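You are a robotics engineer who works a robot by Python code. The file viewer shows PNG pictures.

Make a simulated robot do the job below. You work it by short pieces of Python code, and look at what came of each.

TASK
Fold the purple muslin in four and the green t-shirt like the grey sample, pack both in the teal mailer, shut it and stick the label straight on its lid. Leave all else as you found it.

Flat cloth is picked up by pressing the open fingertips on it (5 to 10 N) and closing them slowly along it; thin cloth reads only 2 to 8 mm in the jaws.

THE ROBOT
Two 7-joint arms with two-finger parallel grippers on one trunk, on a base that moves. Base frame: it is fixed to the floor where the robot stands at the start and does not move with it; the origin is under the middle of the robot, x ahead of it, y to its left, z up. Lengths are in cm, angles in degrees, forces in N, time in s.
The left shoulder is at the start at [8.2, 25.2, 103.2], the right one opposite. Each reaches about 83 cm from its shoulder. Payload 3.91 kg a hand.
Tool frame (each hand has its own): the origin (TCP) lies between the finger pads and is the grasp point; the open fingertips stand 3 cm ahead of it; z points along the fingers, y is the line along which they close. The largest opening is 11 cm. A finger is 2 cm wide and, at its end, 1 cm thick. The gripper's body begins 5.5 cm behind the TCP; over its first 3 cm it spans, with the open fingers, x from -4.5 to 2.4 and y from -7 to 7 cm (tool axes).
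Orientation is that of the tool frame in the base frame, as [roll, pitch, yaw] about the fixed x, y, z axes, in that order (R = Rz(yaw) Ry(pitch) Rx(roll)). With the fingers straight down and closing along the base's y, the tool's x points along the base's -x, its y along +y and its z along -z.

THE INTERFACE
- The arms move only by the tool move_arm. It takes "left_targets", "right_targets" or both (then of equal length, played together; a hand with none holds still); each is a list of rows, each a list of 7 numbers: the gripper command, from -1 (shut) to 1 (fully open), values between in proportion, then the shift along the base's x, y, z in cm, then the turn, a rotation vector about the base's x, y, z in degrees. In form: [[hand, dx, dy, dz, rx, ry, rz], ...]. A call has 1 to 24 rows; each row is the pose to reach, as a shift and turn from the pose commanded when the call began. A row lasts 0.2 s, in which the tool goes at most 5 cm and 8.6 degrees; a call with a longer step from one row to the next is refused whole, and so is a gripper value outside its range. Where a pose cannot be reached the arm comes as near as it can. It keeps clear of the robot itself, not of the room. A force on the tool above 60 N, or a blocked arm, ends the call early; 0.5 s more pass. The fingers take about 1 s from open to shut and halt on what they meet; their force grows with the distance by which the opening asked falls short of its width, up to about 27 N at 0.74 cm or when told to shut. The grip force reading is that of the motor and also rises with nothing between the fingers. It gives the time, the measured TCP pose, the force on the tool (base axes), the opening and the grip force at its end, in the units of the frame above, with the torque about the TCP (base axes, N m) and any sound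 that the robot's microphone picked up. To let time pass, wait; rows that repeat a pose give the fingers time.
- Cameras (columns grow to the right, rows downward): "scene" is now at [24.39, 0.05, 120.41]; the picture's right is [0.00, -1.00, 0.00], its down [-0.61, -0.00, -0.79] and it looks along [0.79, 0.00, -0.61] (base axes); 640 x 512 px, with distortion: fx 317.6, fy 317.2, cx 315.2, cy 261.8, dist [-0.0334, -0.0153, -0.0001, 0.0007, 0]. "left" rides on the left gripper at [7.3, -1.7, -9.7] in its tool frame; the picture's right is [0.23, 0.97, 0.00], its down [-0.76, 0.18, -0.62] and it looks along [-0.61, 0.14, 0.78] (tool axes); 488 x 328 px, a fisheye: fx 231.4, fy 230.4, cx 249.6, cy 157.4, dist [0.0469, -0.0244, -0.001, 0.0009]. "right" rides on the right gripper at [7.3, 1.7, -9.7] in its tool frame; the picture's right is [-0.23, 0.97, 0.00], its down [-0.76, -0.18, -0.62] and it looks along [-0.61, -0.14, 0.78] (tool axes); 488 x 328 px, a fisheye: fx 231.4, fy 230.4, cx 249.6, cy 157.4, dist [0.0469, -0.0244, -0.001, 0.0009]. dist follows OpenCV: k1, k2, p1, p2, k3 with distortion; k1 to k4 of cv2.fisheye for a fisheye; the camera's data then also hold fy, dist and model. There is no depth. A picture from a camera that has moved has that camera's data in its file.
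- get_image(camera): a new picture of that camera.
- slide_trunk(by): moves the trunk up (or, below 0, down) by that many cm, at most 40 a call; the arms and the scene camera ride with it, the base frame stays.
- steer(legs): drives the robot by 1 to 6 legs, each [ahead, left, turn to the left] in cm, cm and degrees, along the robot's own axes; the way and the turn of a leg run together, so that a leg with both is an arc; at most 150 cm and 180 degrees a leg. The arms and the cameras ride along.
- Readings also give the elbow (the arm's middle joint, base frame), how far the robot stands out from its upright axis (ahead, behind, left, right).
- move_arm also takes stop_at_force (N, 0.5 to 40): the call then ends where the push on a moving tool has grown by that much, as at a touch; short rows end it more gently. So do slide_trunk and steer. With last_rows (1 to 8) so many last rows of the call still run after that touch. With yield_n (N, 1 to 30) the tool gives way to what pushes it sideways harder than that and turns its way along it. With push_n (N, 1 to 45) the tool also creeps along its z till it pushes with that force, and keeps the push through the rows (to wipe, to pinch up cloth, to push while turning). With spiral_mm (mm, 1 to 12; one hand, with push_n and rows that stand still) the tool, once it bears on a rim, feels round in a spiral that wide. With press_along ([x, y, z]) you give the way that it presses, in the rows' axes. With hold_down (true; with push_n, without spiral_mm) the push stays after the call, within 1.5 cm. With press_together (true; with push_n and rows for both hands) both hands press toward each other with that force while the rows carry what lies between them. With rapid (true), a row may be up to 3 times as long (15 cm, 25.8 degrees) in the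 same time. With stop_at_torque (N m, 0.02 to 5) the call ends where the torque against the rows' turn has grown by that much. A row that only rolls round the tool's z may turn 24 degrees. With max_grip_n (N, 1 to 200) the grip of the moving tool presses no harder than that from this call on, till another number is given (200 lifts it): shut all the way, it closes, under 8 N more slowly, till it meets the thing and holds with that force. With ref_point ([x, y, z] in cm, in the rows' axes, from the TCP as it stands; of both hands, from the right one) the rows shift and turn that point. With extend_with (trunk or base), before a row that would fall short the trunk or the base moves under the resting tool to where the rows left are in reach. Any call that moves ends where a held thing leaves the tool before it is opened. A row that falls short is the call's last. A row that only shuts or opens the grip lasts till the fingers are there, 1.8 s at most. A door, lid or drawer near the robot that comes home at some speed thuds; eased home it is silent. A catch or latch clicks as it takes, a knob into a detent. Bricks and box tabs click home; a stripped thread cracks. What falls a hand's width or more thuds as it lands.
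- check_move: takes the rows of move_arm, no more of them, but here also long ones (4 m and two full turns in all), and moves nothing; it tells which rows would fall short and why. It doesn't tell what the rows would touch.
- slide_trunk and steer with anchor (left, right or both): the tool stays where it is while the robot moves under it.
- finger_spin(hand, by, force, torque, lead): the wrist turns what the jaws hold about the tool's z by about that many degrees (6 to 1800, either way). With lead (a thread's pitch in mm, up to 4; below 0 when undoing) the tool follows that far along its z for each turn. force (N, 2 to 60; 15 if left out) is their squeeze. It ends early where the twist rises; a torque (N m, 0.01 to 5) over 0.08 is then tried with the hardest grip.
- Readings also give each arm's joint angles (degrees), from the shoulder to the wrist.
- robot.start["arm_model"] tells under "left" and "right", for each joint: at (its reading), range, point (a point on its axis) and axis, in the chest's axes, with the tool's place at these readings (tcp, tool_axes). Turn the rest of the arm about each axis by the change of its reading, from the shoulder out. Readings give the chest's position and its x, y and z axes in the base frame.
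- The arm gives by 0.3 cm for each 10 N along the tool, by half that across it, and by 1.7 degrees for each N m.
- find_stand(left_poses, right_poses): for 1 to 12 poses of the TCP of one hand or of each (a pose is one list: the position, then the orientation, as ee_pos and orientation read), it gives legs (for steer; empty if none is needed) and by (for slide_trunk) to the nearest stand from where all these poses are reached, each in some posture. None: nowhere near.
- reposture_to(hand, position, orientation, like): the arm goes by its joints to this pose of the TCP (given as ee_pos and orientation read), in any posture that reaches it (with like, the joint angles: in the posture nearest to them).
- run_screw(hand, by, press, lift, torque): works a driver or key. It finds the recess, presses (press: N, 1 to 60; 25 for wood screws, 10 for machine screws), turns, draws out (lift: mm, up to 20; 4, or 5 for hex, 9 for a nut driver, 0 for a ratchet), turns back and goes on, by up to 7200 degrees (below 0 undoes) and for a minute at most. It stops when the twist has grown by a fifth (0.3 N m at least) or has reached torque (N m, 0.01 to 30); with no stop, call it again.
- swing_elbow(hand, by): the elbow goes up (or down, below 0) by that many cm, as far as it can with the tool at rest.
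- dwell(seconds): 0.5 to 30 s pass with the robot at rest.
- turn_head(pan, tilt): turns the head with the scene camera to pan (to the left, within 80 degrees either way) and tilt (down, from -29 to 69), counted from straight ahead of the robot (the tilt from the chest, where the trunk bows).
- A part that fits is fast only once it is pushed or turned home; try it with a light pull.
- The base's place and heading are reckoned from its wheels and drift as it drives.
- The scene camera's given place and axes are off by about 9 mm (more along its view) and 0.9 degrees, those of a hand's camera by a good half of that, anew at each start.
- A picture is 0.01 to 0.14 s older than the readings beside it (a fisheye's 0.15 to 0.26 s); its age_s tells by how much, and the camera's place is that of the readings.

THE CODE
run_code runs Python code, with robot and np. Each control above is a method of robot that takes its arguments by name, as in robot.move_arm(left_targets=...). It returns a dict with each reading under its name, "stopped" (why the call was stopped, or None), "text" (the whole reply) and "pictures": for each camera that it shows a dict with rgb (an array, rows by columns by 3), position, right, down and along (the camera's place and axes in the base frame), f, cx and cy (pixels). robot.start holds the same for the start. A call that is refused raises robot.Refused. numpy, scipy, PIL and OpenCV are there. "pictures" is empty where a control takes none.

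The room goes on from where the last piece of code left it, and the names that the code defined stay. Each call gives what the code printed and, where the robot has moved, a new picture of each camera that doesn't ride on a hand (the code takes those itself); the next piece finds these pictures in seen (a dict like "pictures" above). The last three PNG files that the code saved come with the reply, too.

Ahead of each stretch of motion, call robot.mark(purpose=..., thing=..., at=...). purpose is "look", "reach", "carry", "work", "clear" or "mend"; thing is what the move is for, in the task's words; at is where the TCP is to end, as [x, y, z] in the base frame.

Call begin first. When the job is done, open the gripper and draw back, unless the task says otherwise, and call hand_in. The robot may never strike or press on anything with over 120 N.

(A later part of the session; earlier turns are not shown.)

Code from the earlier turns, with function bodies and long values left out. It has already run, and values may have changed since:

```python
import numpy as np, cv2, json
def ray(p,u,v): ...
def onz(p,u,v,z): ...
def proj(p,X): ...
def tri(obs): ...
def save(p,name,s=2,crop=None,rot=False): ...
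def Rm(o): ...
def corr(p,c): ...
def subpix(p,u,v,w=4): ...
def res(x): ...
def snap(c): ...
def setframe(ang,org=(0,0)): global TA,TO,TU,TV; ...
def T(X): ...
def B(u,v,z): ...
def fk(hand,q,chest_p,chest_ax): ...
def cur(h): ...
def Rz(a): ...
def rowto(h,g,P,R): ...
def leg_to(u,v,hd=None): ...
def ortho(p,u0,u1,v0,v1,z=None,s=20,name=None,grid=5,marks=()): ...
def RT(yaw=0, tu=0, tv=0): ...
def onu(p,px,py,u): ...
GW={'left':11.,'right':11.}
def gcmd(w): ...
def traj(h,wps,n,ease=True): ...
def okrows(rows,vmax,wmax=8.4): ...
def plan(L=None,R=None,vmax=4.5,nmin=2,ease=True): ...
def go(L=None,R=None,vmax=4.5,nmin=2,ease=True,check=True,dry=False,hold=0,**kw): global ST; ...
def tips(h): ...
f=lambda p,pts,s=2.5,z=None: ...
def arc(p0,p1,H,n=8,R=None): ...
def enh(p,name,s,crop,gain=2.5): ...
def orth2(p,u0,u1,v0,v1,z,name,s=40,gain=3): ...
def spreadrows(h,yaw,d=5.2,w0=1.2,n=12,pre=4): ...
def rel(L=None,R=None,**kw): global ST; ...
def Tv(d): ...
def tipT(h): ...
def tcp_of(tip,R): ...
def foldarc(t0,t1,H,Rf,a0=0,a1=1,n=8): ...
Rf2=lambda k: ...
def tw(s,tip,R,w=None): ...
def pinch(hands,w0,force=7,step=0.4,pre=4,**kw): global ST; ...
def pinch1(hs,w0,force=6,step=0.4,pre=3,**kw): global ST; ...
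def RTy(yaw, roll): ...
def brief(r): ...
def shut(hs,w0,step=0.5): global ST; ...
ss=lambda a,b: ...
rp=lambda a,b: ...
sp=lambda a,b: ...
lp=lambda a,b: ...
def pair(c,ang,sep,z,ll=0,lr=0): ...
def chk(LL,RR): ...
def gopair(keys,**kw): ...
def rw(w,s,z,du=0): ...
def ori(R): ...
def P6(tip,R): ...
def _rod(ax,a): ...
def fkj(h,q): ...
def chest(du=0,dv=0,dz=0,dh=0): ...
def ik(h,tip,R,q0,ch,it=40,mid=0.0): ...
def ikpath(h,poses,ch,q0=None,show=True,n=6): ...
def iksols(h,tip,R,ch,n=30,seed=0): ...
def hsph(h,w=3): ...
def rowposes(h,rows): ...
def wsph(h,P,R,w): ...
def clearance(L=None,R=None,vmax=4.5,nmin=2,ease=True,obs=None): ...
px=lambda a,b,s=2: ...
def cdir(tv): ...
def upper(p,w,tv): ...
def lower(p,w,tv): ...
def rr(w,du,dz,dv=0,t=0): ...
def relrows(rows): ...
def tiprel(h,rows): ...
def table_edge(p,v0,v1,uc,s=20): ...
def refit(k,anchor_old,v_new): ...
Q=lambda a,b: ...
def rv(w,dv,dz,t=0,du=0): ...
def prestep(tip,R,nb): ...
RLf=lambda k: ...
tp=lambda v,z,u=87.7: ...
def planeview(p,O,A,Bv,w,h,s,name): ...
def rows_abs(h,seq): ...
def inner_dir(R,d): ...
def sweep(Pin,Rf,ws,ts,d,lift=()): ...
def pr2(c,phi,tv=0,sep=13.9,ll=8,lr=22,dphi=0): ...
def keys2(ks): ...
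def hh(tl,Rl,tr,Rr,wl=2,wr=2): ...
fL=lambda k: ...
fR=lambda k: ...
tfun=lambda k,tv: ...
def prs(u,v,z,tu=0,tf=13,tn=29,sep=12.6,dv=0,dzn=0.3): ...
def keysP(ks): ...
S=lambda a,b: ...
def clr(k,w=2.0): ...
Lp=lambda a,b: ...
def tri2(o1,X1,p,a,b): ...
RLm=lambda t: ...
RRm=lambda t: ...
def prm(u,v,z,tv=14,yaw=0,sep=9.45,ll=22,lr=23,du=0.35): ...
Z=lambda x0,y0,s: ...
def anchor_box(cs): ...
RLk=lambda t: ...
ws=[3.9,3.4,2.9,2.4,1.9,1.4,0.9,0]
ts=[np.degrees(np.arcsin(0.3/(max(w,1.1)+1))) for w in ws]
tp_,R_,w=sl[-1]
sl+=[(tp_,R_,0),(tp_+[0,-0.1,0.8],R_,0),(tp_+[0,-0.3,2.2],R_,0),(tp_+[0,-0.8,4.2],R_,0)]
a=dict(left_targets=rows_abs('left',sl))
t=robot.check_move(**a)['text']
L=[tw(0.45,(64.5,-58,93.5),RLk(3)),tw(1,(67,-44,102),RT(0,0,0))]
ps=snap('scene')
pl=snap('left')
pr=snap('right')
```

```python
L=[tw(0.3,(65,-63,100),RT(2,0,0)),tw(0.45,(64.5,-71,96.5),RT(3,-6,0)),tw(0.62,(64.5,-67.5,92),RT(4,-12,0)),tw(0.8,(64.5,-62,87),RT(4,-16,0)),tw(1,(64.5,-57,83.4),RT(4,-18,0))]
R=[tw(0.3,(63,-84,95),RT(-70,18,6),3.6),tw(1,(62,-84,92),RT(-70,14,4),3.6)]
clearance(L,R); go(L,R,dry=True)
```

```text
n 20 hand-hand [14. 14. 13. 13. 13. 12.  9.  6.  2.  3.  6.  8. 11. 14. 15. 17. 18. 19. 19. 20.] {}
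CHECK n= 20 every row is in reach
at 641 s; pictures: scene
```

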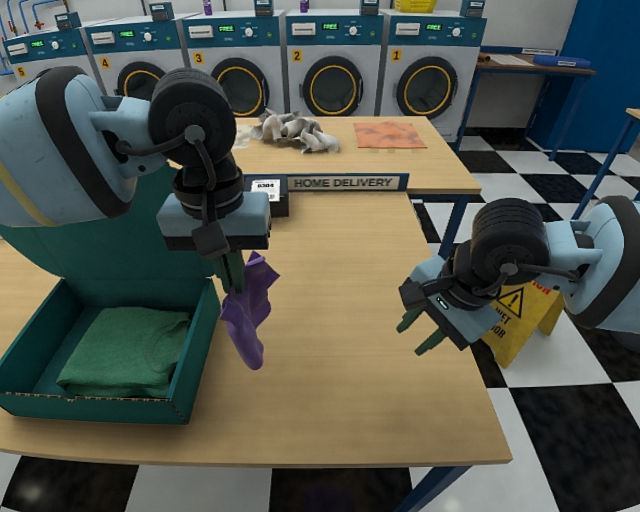

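```python
print([onu(ps,257,370,u).round(1) for u in(60,62)])
robot.mark(purpose='mend',thing='purple muslin',at=list(map(float,B(64.5,-56,86.3))))
go(L,R,vmax=3.5)
Lr=[(1.7,0,0,-0.2),(1.7,-0.1,1.2,-0.3),(1.7,-0.2,2.5,-0.35),(1.7,-0.3,3.8,-0.35),(1.7,-0.4,5.0,-0.1),(1.7,-0.5,5.8,1.5),(1.7,-1.2,6.2,4.5)]
rel(L=Lr)
ps=snap('scene'); orth2(ps,54,80,-75,-48,82.7,'o.png',s=32,gain=2.5)
pl=snap('left'); orth2(pl,54,80,-75,-48,82.8,'l.png',s=32,gain=2.5)
```

```text
[array([ 60. , -46.9,  92.9]), array([ 62. , -46.1,  89.2])]
rows 28
l tip [ 64.46 -57.05  83.46] ori [-162.1, -0.9, -156.8] F [ 0.18 -0.38  0.4 ] M [ 0.02  0.02 -0.01] w 0.37 gf 9.2 q7 -97.2 elb [ 56. -21. 108.]
r tip [ 62.05 -84.07  92.02] ori [171.2, -11.6, 131.3] F [-0.01 -0.63  0.2 ] M [0.08 0.   0.01] w 3.7 gf 0.0 q7 -63.2 elb [  38. -110.  114.]
t 648.2 base [ 18.51 -54.64] 19.5 stopped None []
l tip [ 63.23 -50.74  87.93] ori [-162.0, -0.8, -156.8] F [ 0.06 -0.13  0.  ] M [ 0.05  0.02 -0.02] w 1.66 gf 0.0 q7 -98.5 elb [ 54. -15. 111.]
r tip [ 62.02 -84.06  92.02] ori [171.2, -11.6, 131.3] F [ 0.33 -0.86 -0.4 ] M [0.13 0.03 0.03] w 3.7 gf 0.0 q7 -63.3 elb [  38. -110.  114.]
t 650.0 base [ 18.51 -54.64] 19.5 stopped None []
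at 650 s; pictures: scene, o.png, l.png
```

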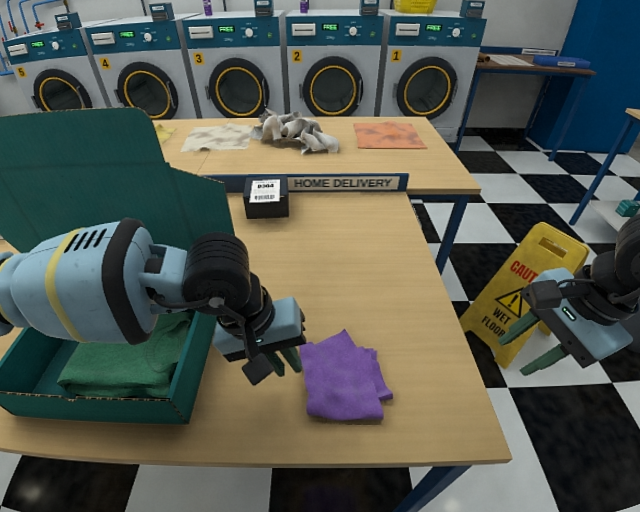

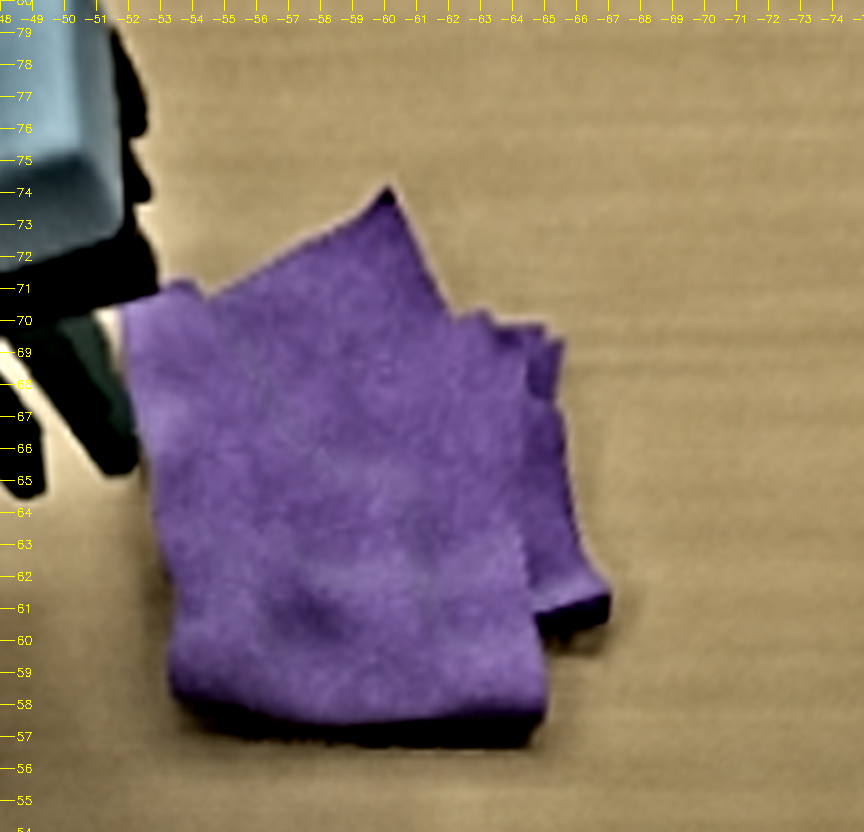

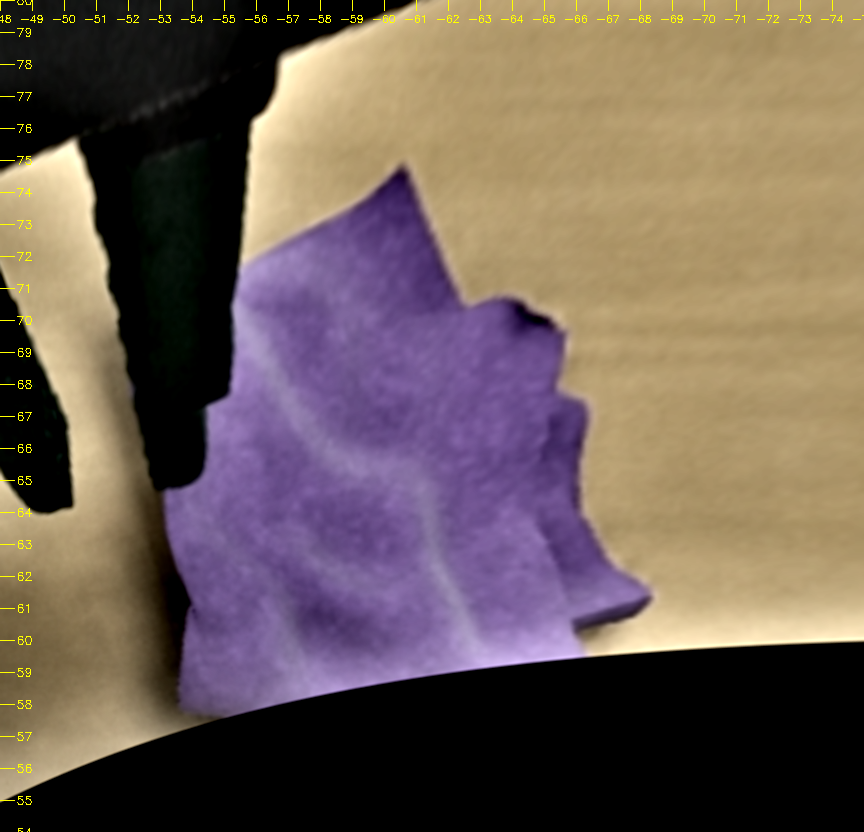

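```python
RLc=lambda t:RT(90,-28,t)
L=[tw(0.5,(60,-52.5,89),RT(50,-24,3),2.6),tw(1,(58.3,-55.2,85.8),RLc(4),3.2)]
R=[tw(0.6,(65,-72,90),RT(-84,10,0),2.6),tw(1,(66,-66.8,86.3),RT(-90,8,0),2.6)]
clearance(L,R); print(hh(np.array([58.3,-55.2,83]),RLc(4),np.array([66,-66,82.3]),RT(-90,8,0),3,3),hh(np.array([58.3,-55.2,83]),RLc(4),np.array([62,-66.5,82.3]),RT(-70,8,0),3,3))
go(L,R,dry=True)
```

```text
n 17 hand-hand [23. 22. 21. 20. 18. 17. 15. 13. 12. 10.  9.  8.  7.  6.  6.  6.  5.] {}
5.0 0.7
CHECK n= 17 every row is in reach
at 650 s; pictures: scene
```

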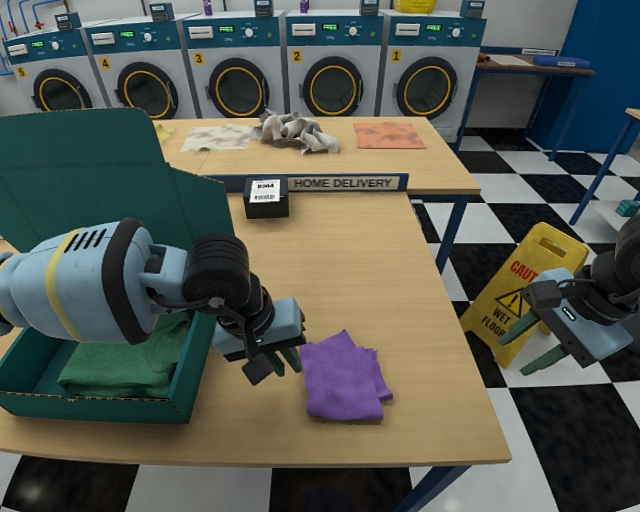

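```python
robot.mark(purpose='mend',thing='purple muslin',at=list(map(float,B(66,-66,85.3))))
go(L,R)
pl=snap('left'); pr=snap('right'); orth2(pl,54,76,-66,-48,82.9,'l.png',s=40,gain=2.5); orth2(pr,55,77,-72,-56,82.5,'r.png',s=48,gain=3); enh(pr,'s.png',4,(130,0,400,230),gain=2.5)
```

```text
rows 17
l tip [ 58.31 -55.28  85.79] ori [-175.5, -28.2, -72.6] F [ 0.34 -0.23  0.1 ] M [ 0.06  0.05 -0.02] w 3.26 gf 0.0 q7 -2.7 elb [ 53. -14. 106.]
r tip [ 65.96 -66.74  86.28] ori [179.9, -8.0, 109.7] F [ 0.02 -0.54 -0.1 ] M [ 0.08 -0.01  0.01] w 2.52 gf 0.0 q7 -20.6 elb [ 53. -97. 111.]
t 653.7 base [ 18.51 -54.64] 19.5 stopped None []
at 654 s; pictures: scene, l.png, r.png, s.png
```

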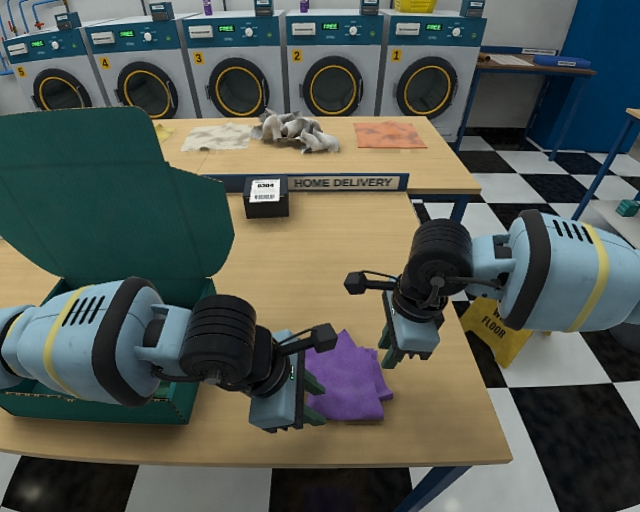

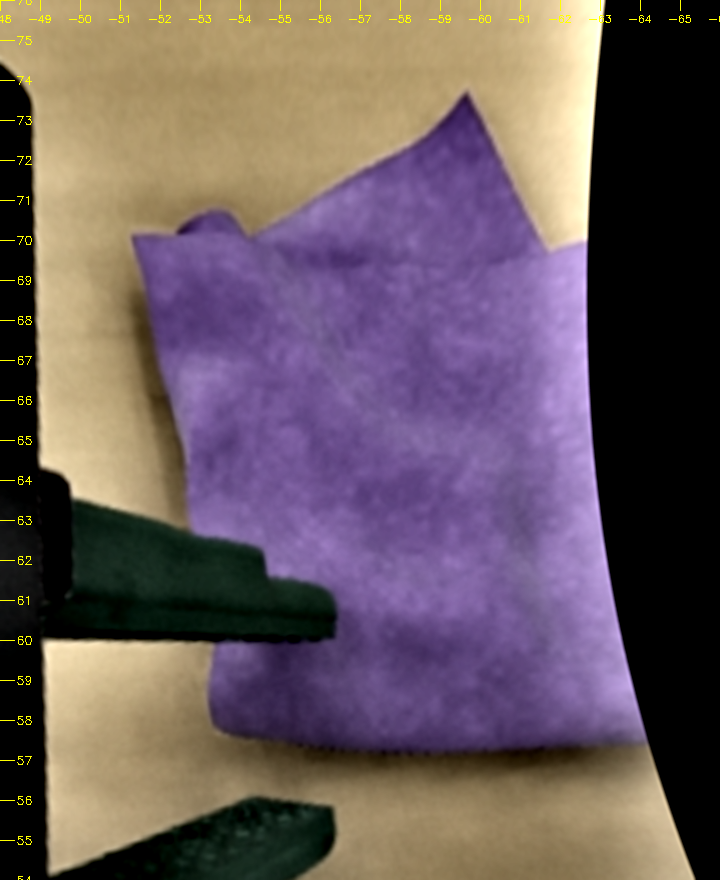

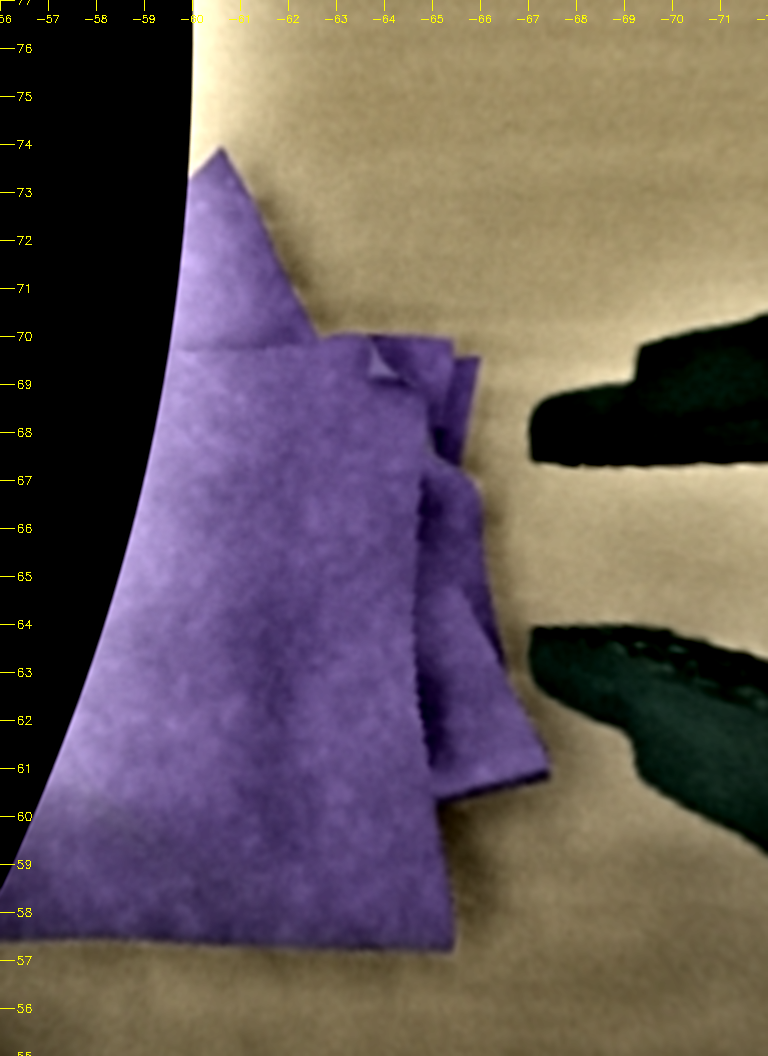

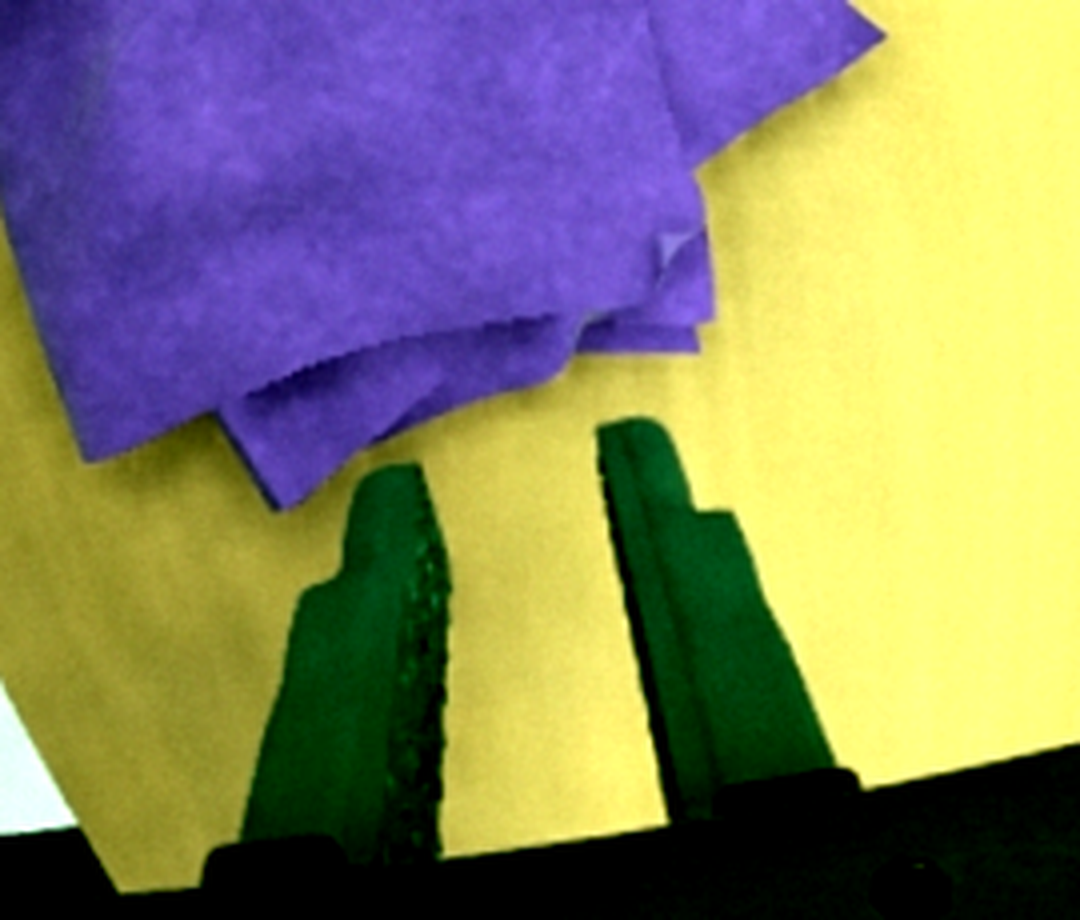

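```python
RLc=lambda t:RT(90,-33,t); RRp=RT(-75,0,0)
tl=np.array([58.35,-54.7,83.0]); tr=np.array([62.3,-66.45,82.3])
print(hh(tl,RLc(4),tr,RRp,3.2,2.6),hh(tl+[0,0,15],RT(90,-33,14),np.array([58.3,-67,97.5]),RT(-90,2,14),0.3,0.3))
go([tw(1,tl+[0,0,0.25],RLc(4),3.2)],[tw(1,tr+[0,0,2.4],RRp,2.6)],vmax=1.5,nmin=4)
rel(L=[(3.2,0,0,0)]*4,push_n=3,press_along=[0,0,-1])
print([T(x).round(2) for x in tips('left')])
pr=snap('right'); orth2(pr,55,72,-72,-58,82.4,'r.png',s=56,gain=3); pl=snap('left'); save(pl,'l.png',2)
print([T(x).round(2) for x in tips('right')])
```

```text
1.2 1.3
rows 4
l tip [ 58.35 -54.69  83.24] ori [-175.3, -32.8, -73.1] F [ 0.16 -0.16  0.5 ] M [0.06 0.02 0.  ] w 3.26 gf 0.0 q7 -7.4 elb [ 51. -13. 104.]
r tip [ 62.32 -66.49  84.72] ori [-180.0, 0.0, 124.2] F [ 0.14 -0.79 -0.1 ] M [ 0.1  -0.01  0.  ] w 2.52 gf 0.1 q7 -25.5 elb [ 54. -96. 111.]
t 655.0 base [ 18.51 -54.64] 19.5 stopped None []
l tip [ 58.4  -54.69  82.97] ori [-175.2, -32.8, -73.2] F [ 0.22 -0.29  2.  ] M [ 0.06 -0.02  0.  ] w 3.26 gf 0.0 q7 -7.6 elb [ 51. -13. 104.]
r tip [ 62.34 -66.5   84.74] ori [180.0, 0.0, 124.1] F [ 0.02 -0.54 -0.1 ] M [0.09 0.   0.01] w 2.52 gf 0.1 q7 -25.5 elb [ 54. -96. 111.]
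t 655.9 base [ 18.51 -54.64] 19.5 stopped None []
[array([ 59.99, -55.53,  83.62]), array([ 60.07, -53.85,  82.54]), array([ 56.74, -55.52,  83.39]), array([ 56.82, -53.84,  82.31])]
[array([ 60.87, -65.85,  84.74]), array([ 61.37, -67.78,  84.74]), array([ 63.31, -65.21,  84.74]), array([ 63.81, -67.15,  84.74])]
at 656 s; pictures: scene, r.png, l.png
```

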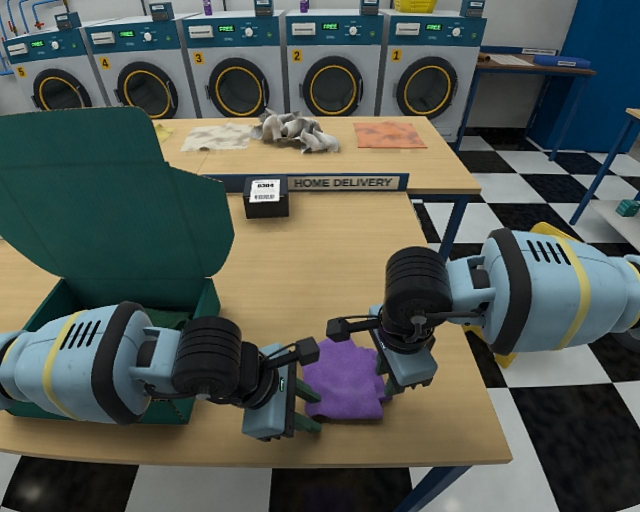

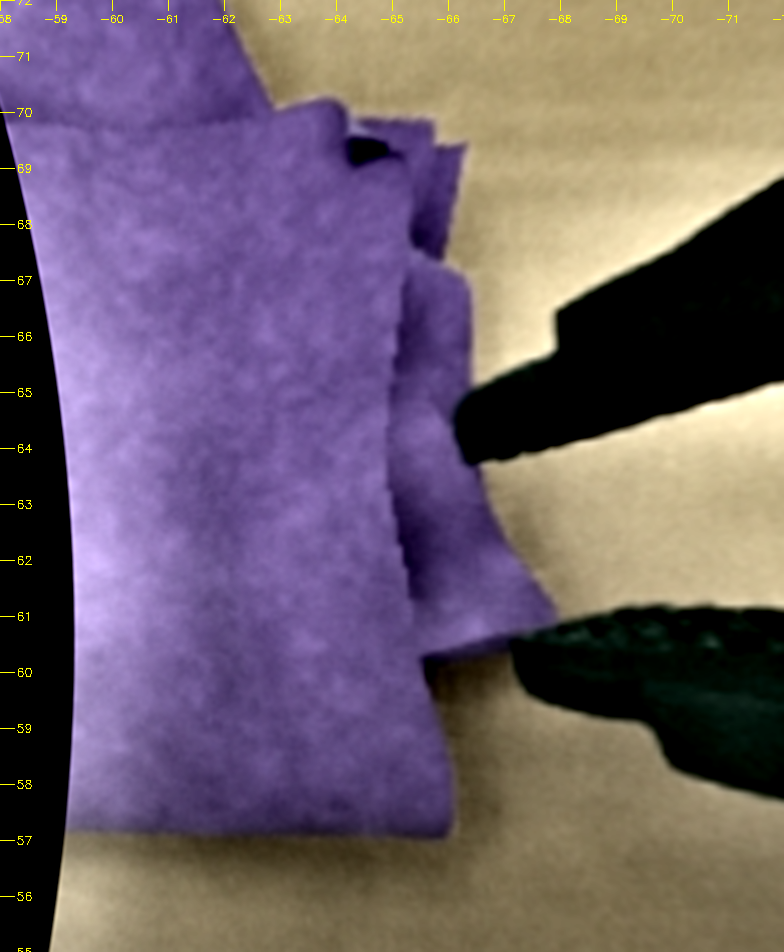

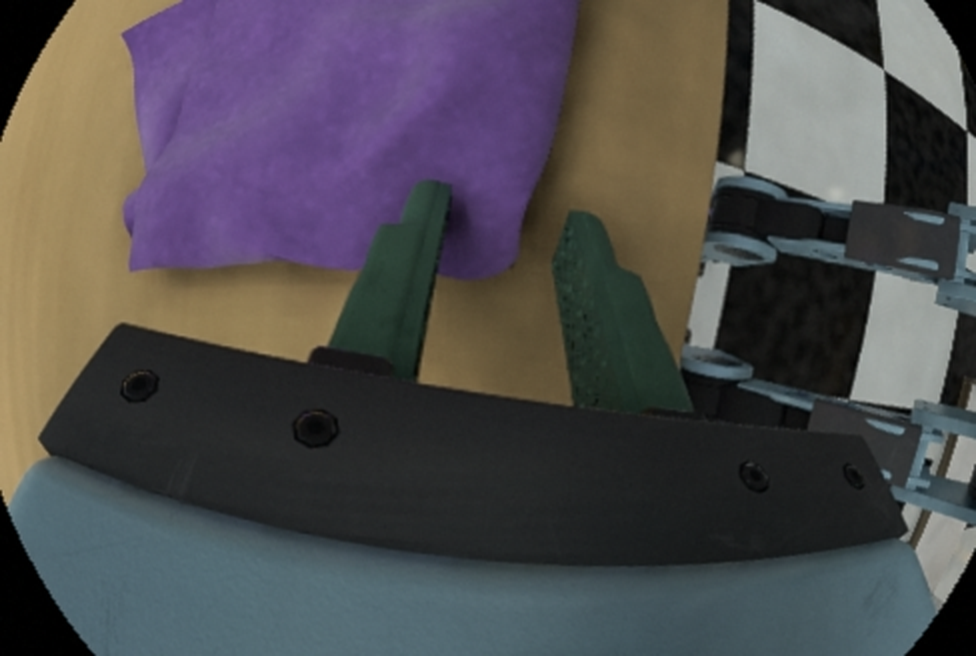

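```python
ws=[2.7,2.2,1.7,1.2,0.7,0,0]
rel(L=[(w,0.3*(3.2-max(w,0.7))/2,0,-0.03) for w in ws])
go(None,[tw(1,(62.25,-66.4,82.2),RRp,2.6)],vmax=1.2)
pinch(['right'],2.6,force=6,pre=4)
pr=snap('right'); pl=snap('left'); save(pl,'l.png',2); enh(pr,'r.png',4,(130,0,400,230),gain=2)
```

```text
l tip [ 58.77 -54.73  82.99] ori [-175.3, -33.1, -73.0] F [ 0.63 -0.01  3.  ] M [ 0.01 -0.01 -0.01] w 0.22 gf 20.2 q7 -8.5 elb [ 51. -13. 104.]
r tip [ 62.33 -66.49  84.74] ori [180.0, 0.0, 124.1] F [ 0.08 -0.67 -0.1 ] M [0.1  0.01 0.01] w 2.52 gf 0.1 q7 -25.5 elb [ 54. -96. 111.]
t 658.3 base [ 18.51 -54.64] 19.5 stopped None []
rows 3
l tip [ 58.78 -54.74  82.98] ori [-175.4, -33.1, -73.0] F [ 0.19 -0.07  3.7 ] M [ 0.06 -0.02  0.  ] w 0.22 gf 20.4 q7 -8.6 elb [ 51. -13. 104.]
r tip [ 62.33 -66.4   82.18] ori [-179.9, 0.0, 124.6] F [-0.46 -0.69  0.8 ] M [ 0.08 -0.11  0.  ] w 2.52 gf 0.4 q7 -26.1 elb [ 54. -95. 110.]
t 659.3 base [ 18.51 -54.64] 19.5 stopped None []
l tip [ 58.76 -54.73  82.99] ori [-175.3, -33.1, -73.0] F [ 0.63 -0.33  3.1 ] M [ 0.02 -0.01  0.  ] w 0.22 gf 21.0 q7 -8.6 elb [ 51. -13. 104.]
r tip [ 62.32 -66.35  82.13] ori [-179.8, -0.3, 124.8] F [-0.7  -0.18  6.1 ] M [ 0.13 -0.09  0.01] w 0.15 gf 24.2 q7 -26.6 elb [ 54. -95. 110.]
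t 662.9 base [ 18.51 -54.64] 19.5 stopped None []
at 663 s; pictures: scene, l.png, r.png
```

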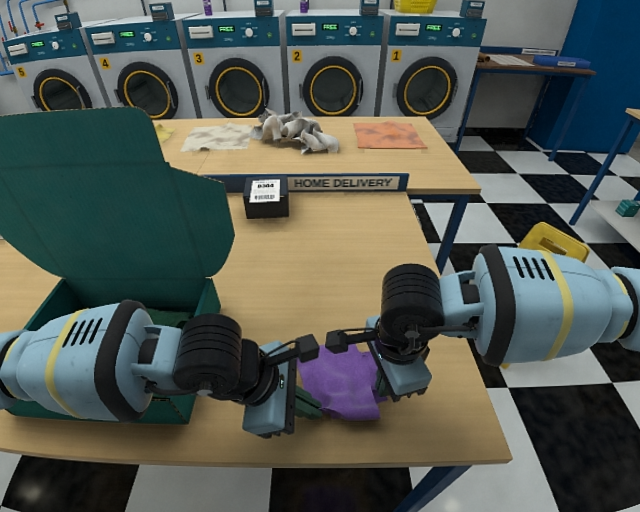

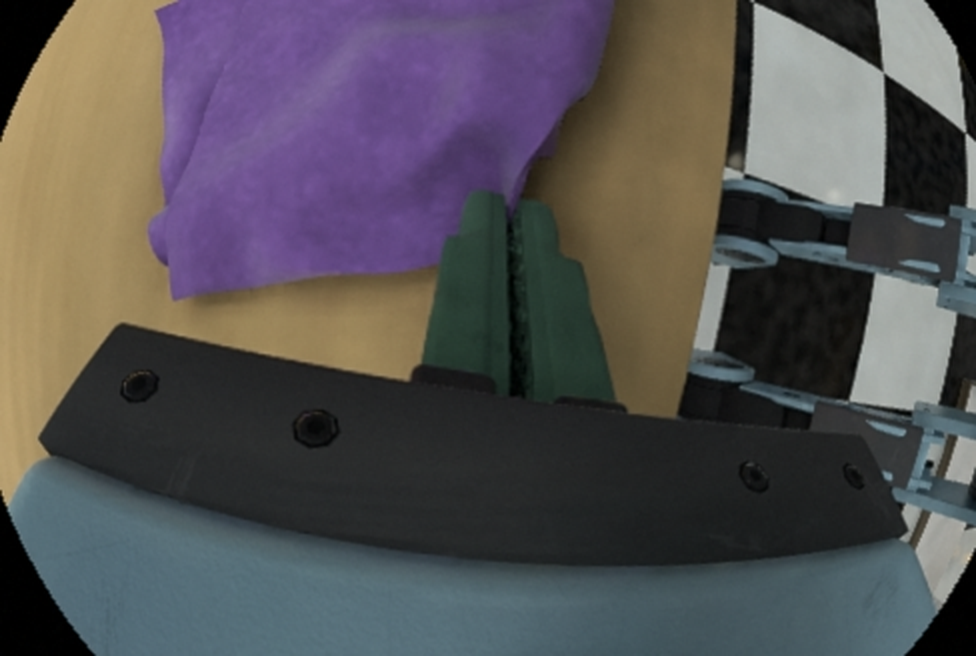

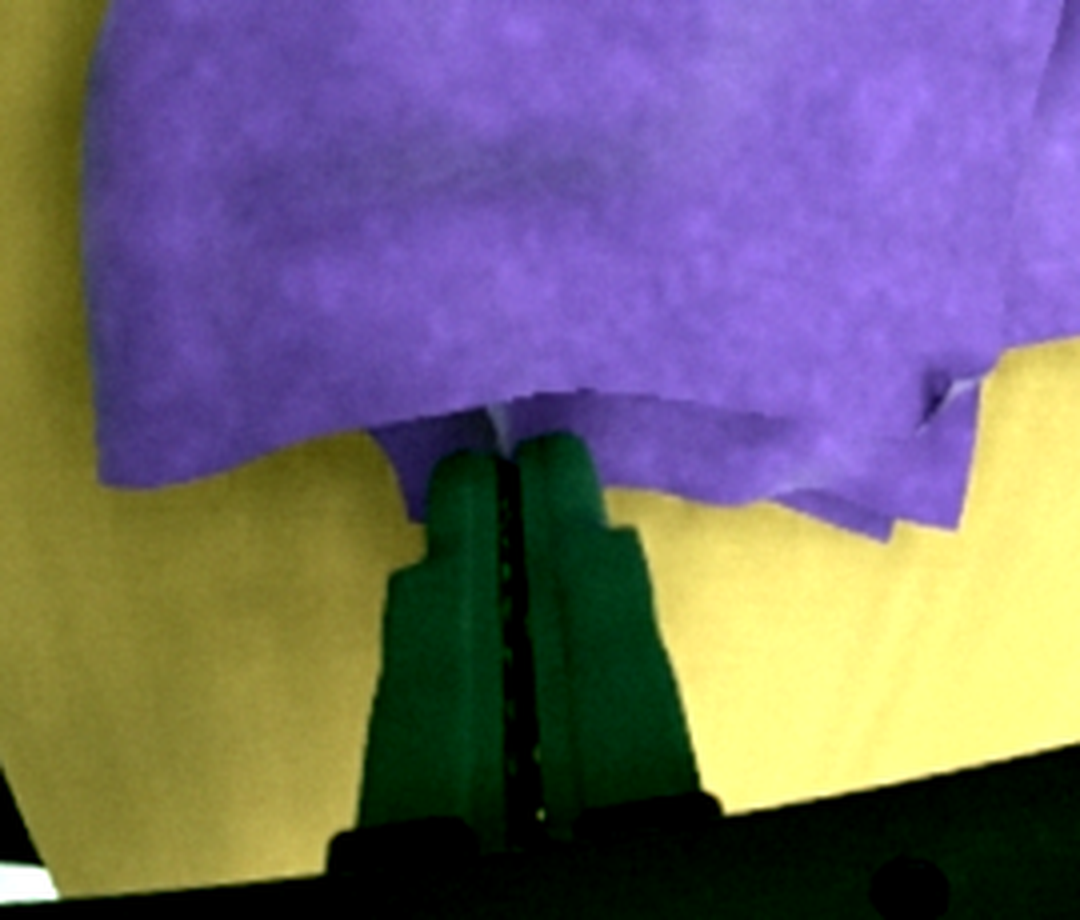

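```python
L=[tw(0.3,(58.8,-54.75,84.2),RT(90,-33,6)),tw(0.6,(60.5,-54.75,88.5),RT(90,-32,10)),tw(1,(65,-54.75,94),RT(90,-31,10))]
R=[tw(0.3,(58.8,-66.7,83.8),RT(-88,1,6)),tw(0.6,(60.2,-66.8,88.0),RT(-90,2,10)),tw(1,(64.7,-66.8,93.6),RT(-90,3,10))]
clearance(L,R)
go(L,R,vmax=1.8)
ps=snap('scene'); enh(ps,'s.png',7,(280,270,440,400),gain=2); pr=snap('right'); pl=snap('left'); save(pl,'l.png',2); save(pr,'r.png',2)
```

```text
n 6 hand-hand [1. 1. 1. 1. 1. 1.] {}
rows 16
l tip [ 65.01 -54.75  93.94] ori [-168.6, -30.4, -76.3] F [-0.07 -0.5   0.2 ] M [ 0.07  0.02 -0.01] w 0.22 gf 20.7 q7 -12.0 elb [ 54. -14. 110.]
r tip [ 64.65 -66.85  93.36] ori [170.1, -2.8, 110.1] F [ 0.09 -0.35 -0.4 ] M [ 0.05 -0.01  0.04] w 0.15 gf 23.8 q7 -9.6 elb [ 53. -98. 115.]
t 666.7 base [ 18.51 -54.64] 19.5 stopped None []
at 668 s; pictures: scene, s.png, l.png, r.png
```

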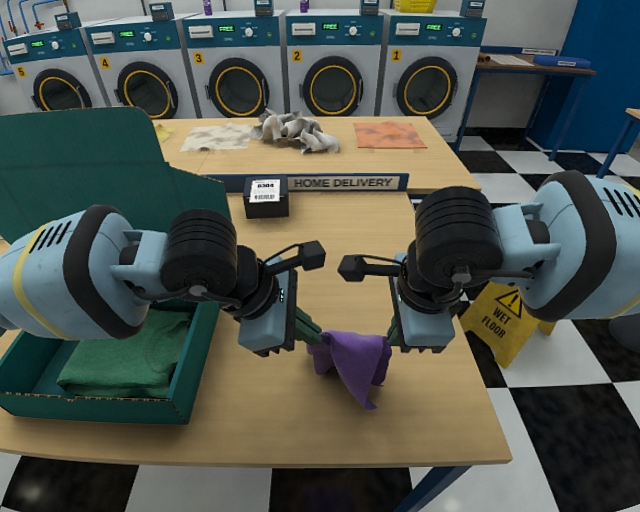

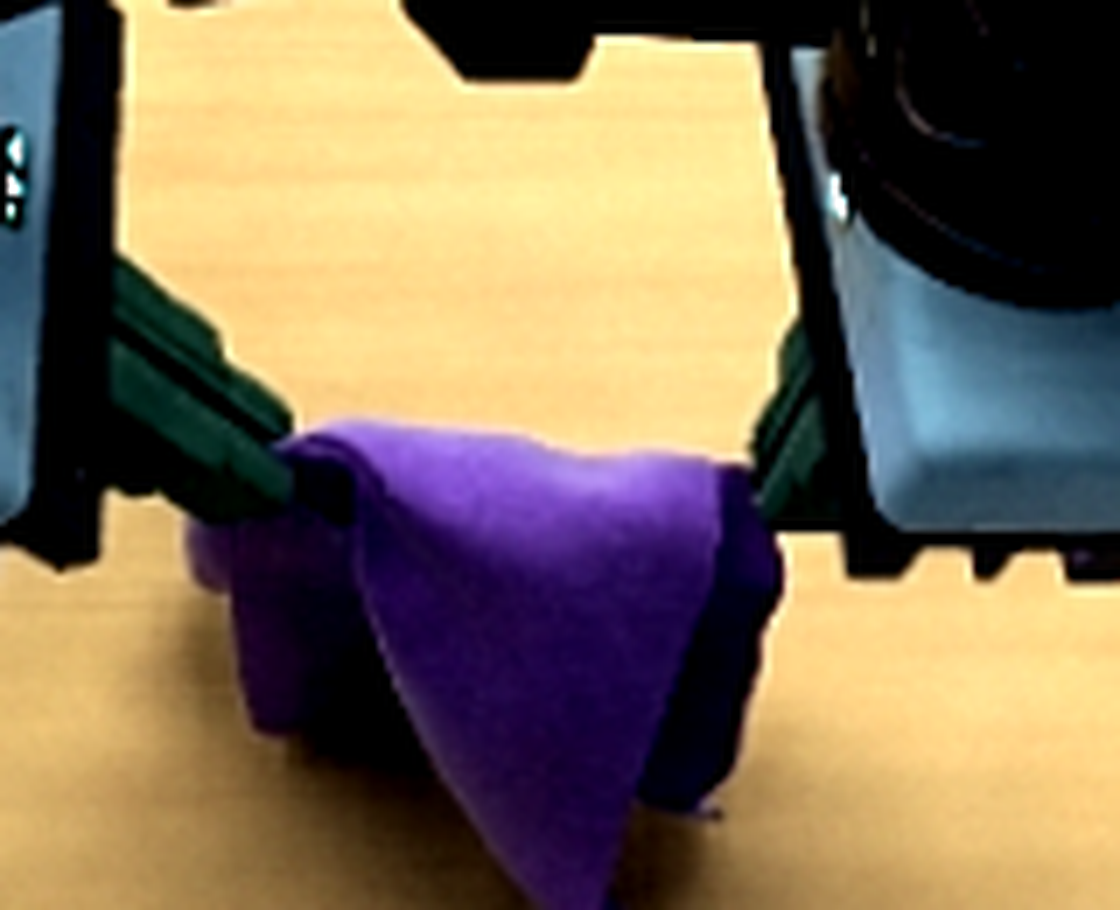

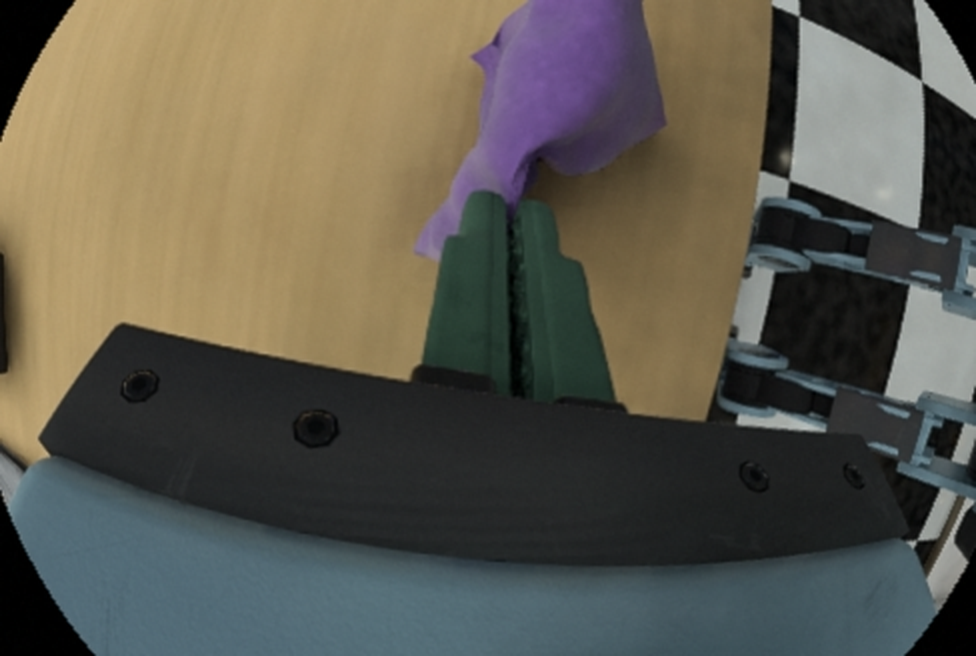

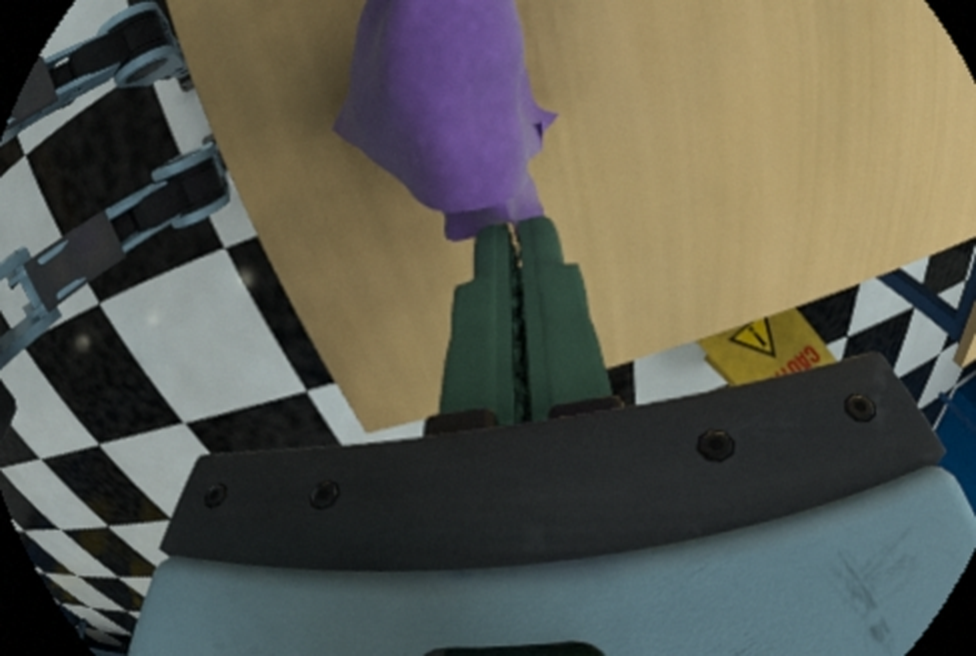

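```python
def prc(u,v,z,tv,ll=31,lr=3,sep=12.1): return (np.array([u+0.2,v+sep/2,z+0.3]),RT(90,-ll,tv)),(np.array([u-0.2,v-sep/2,z-0.3]),RT(-90,lr,tv))
ks=[(0.45,prc(70,-61.5,103,14)),(1,prc(80,-63,104.5,22))]
L,R=keysP(ks); clearance(L,R)
go(L,R,vmax=2.5)
ps=snap('scene'); enh(ps,'s.png',7,(280,190,440,330),gain=2); pr=snap('right'); pl=snap('left'); save(pl,'l.png',2); save(pr,'r.png',2)
```

```text
n 6 hand-hand [1. 1. 1. 1. 1. 1.] {('lid', 'l'): (3.2, 5)}
rows 12
l tip [ 80.21 -56.94 104.75] ori [-155.0, -28.3, -83.1] F [ 0.43 -0.58  0.  ] M [ 0.09  0.06 -0.01] w 0.22 gf 20.4 q7 -33.4 elb [ 57. -21. 116.]
r tip [ 79.87 -69.06 104.14] ori [157.9, -2.7, 110.6] F [ 0.44 -0.26 -0.3 ] M [0.04 0.05 0.04] w 0.15 gf 24.2 q7 -30.8 elb [ 54. -95. 119.]
t 670.3 base [ 18.51 -54.64] 19.5 stopped None []
at 673 s; pictures: scene, s.png, l.png, r.png
```

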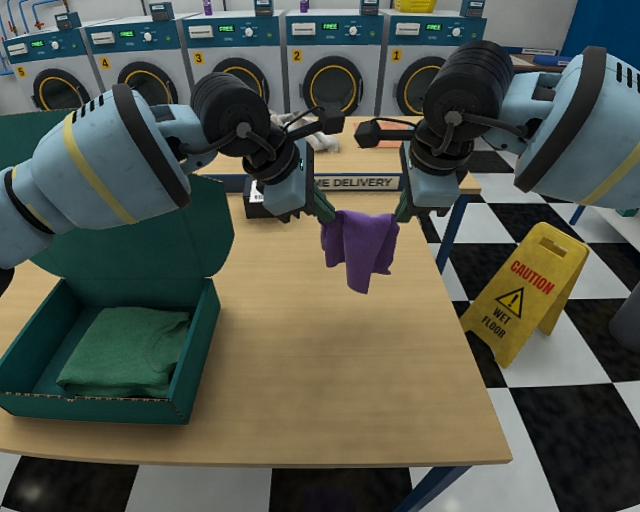

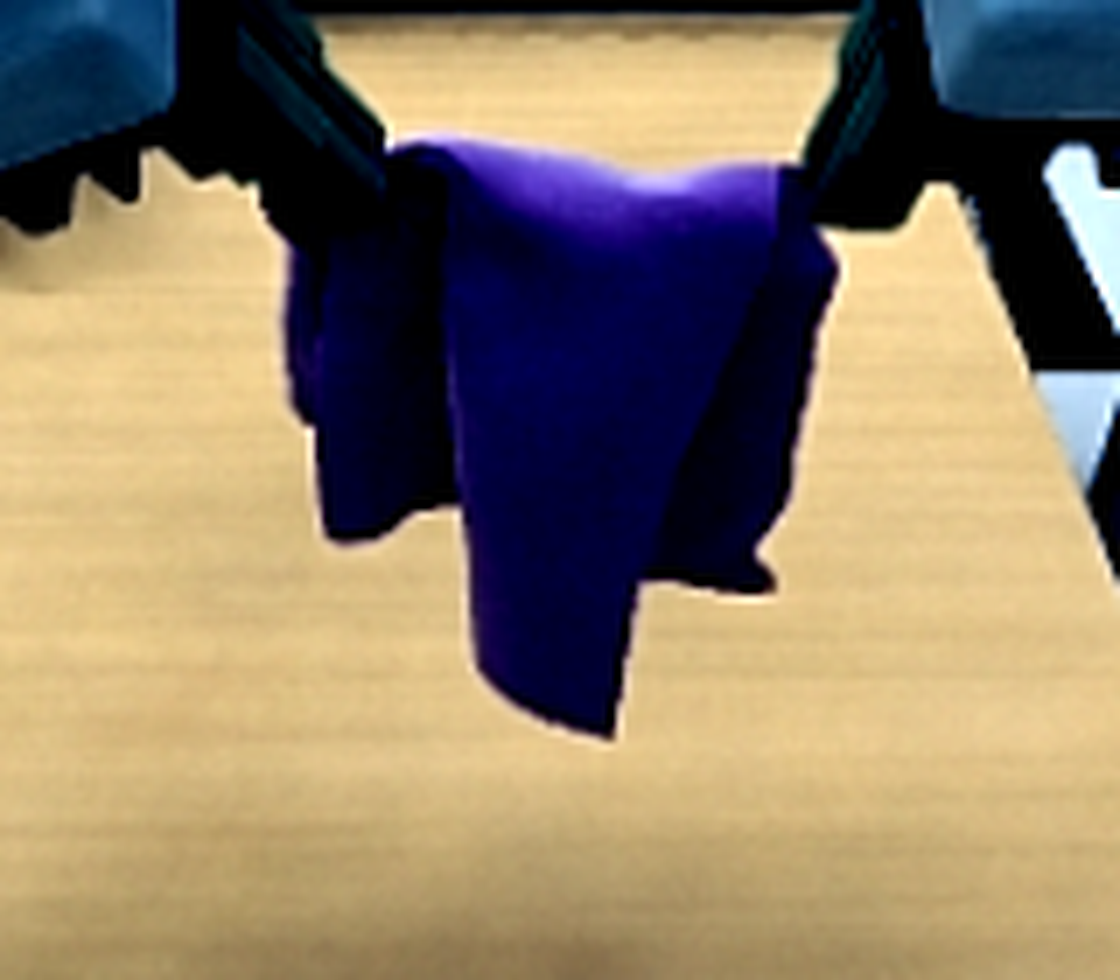

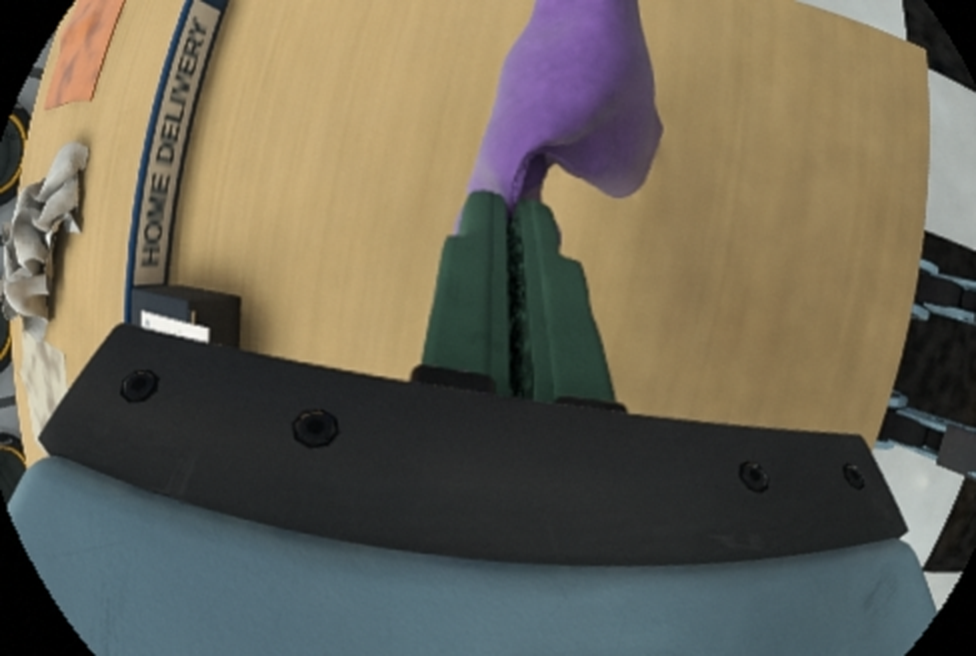

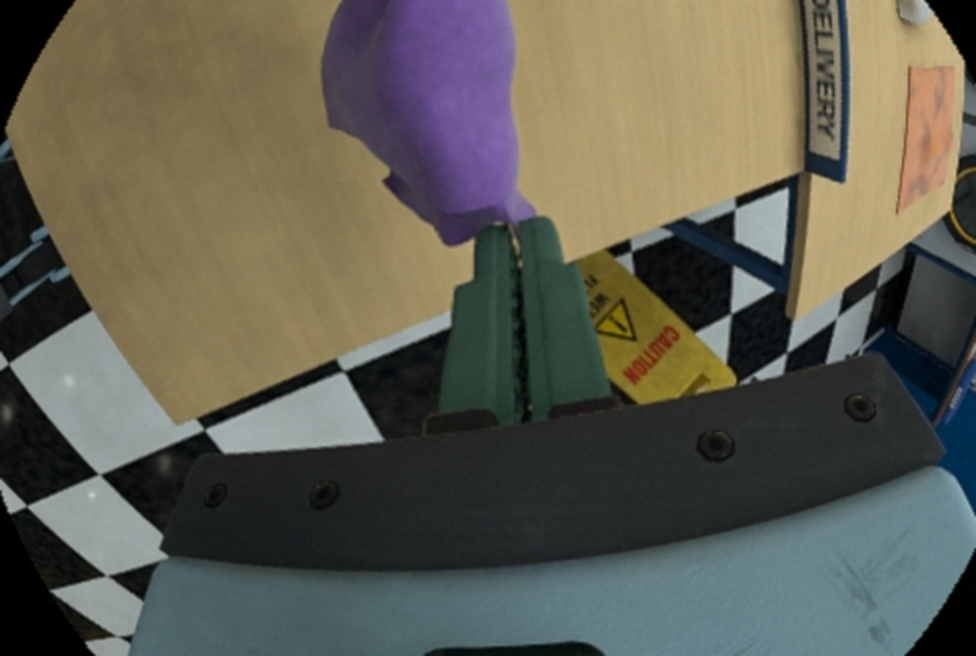

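```python
ks=[(0.15,prc(78.5,-63,101.3,24)),(0.36,prc(73.5,-63,97.8,26)),(0.6,prc(68,-63,92.5,28)),(0.83,prc(62.5,-63,86.8,30)),(1,prc(59,-63,83.6,30,lr=5))]
L,R=keysP(ks); clearance(L,R)
go(L,R,vmax=2.6)
pl=snap('left'); pr=snap('right'); orth2(pl,55,81,-72,-50,82.9,'l.png',s=34,gain=2.5); orth2(pr,55,81,-76,-54,82.7,'r.png',s=34,gain=2.5)
```

```text
n 11 hand-hand [1. 1. 1. 1. 1. 1. 1. 1. 1. 1. 1.] {('lid', 'l'): (3.4, 0)}
rows 20
l tip [ 59.12 -56.91  83.93] ori [-145.8, -26.5, -87.1] F [ 0.24 -0.83  0.4 ] M [0.11 0.07 0.01] w 0.22 gf 19.7 q7 7.2 elb [ 51. -15. 101.]
r tip [ 58.72 -69.03  83.31] ori [150.2, -4.1, 111.9] F [ 0.69 -0.46 -0.2 ] M [0.09 0.06 0.07] w 0.15 gf 23.6 q7 10.1 elb [  49. -101.  108.]
t 676.9 base [ 18.51 -54.64] 19.5 stopped None []
at 677 s; pictures: scene, l.png, r.png
```

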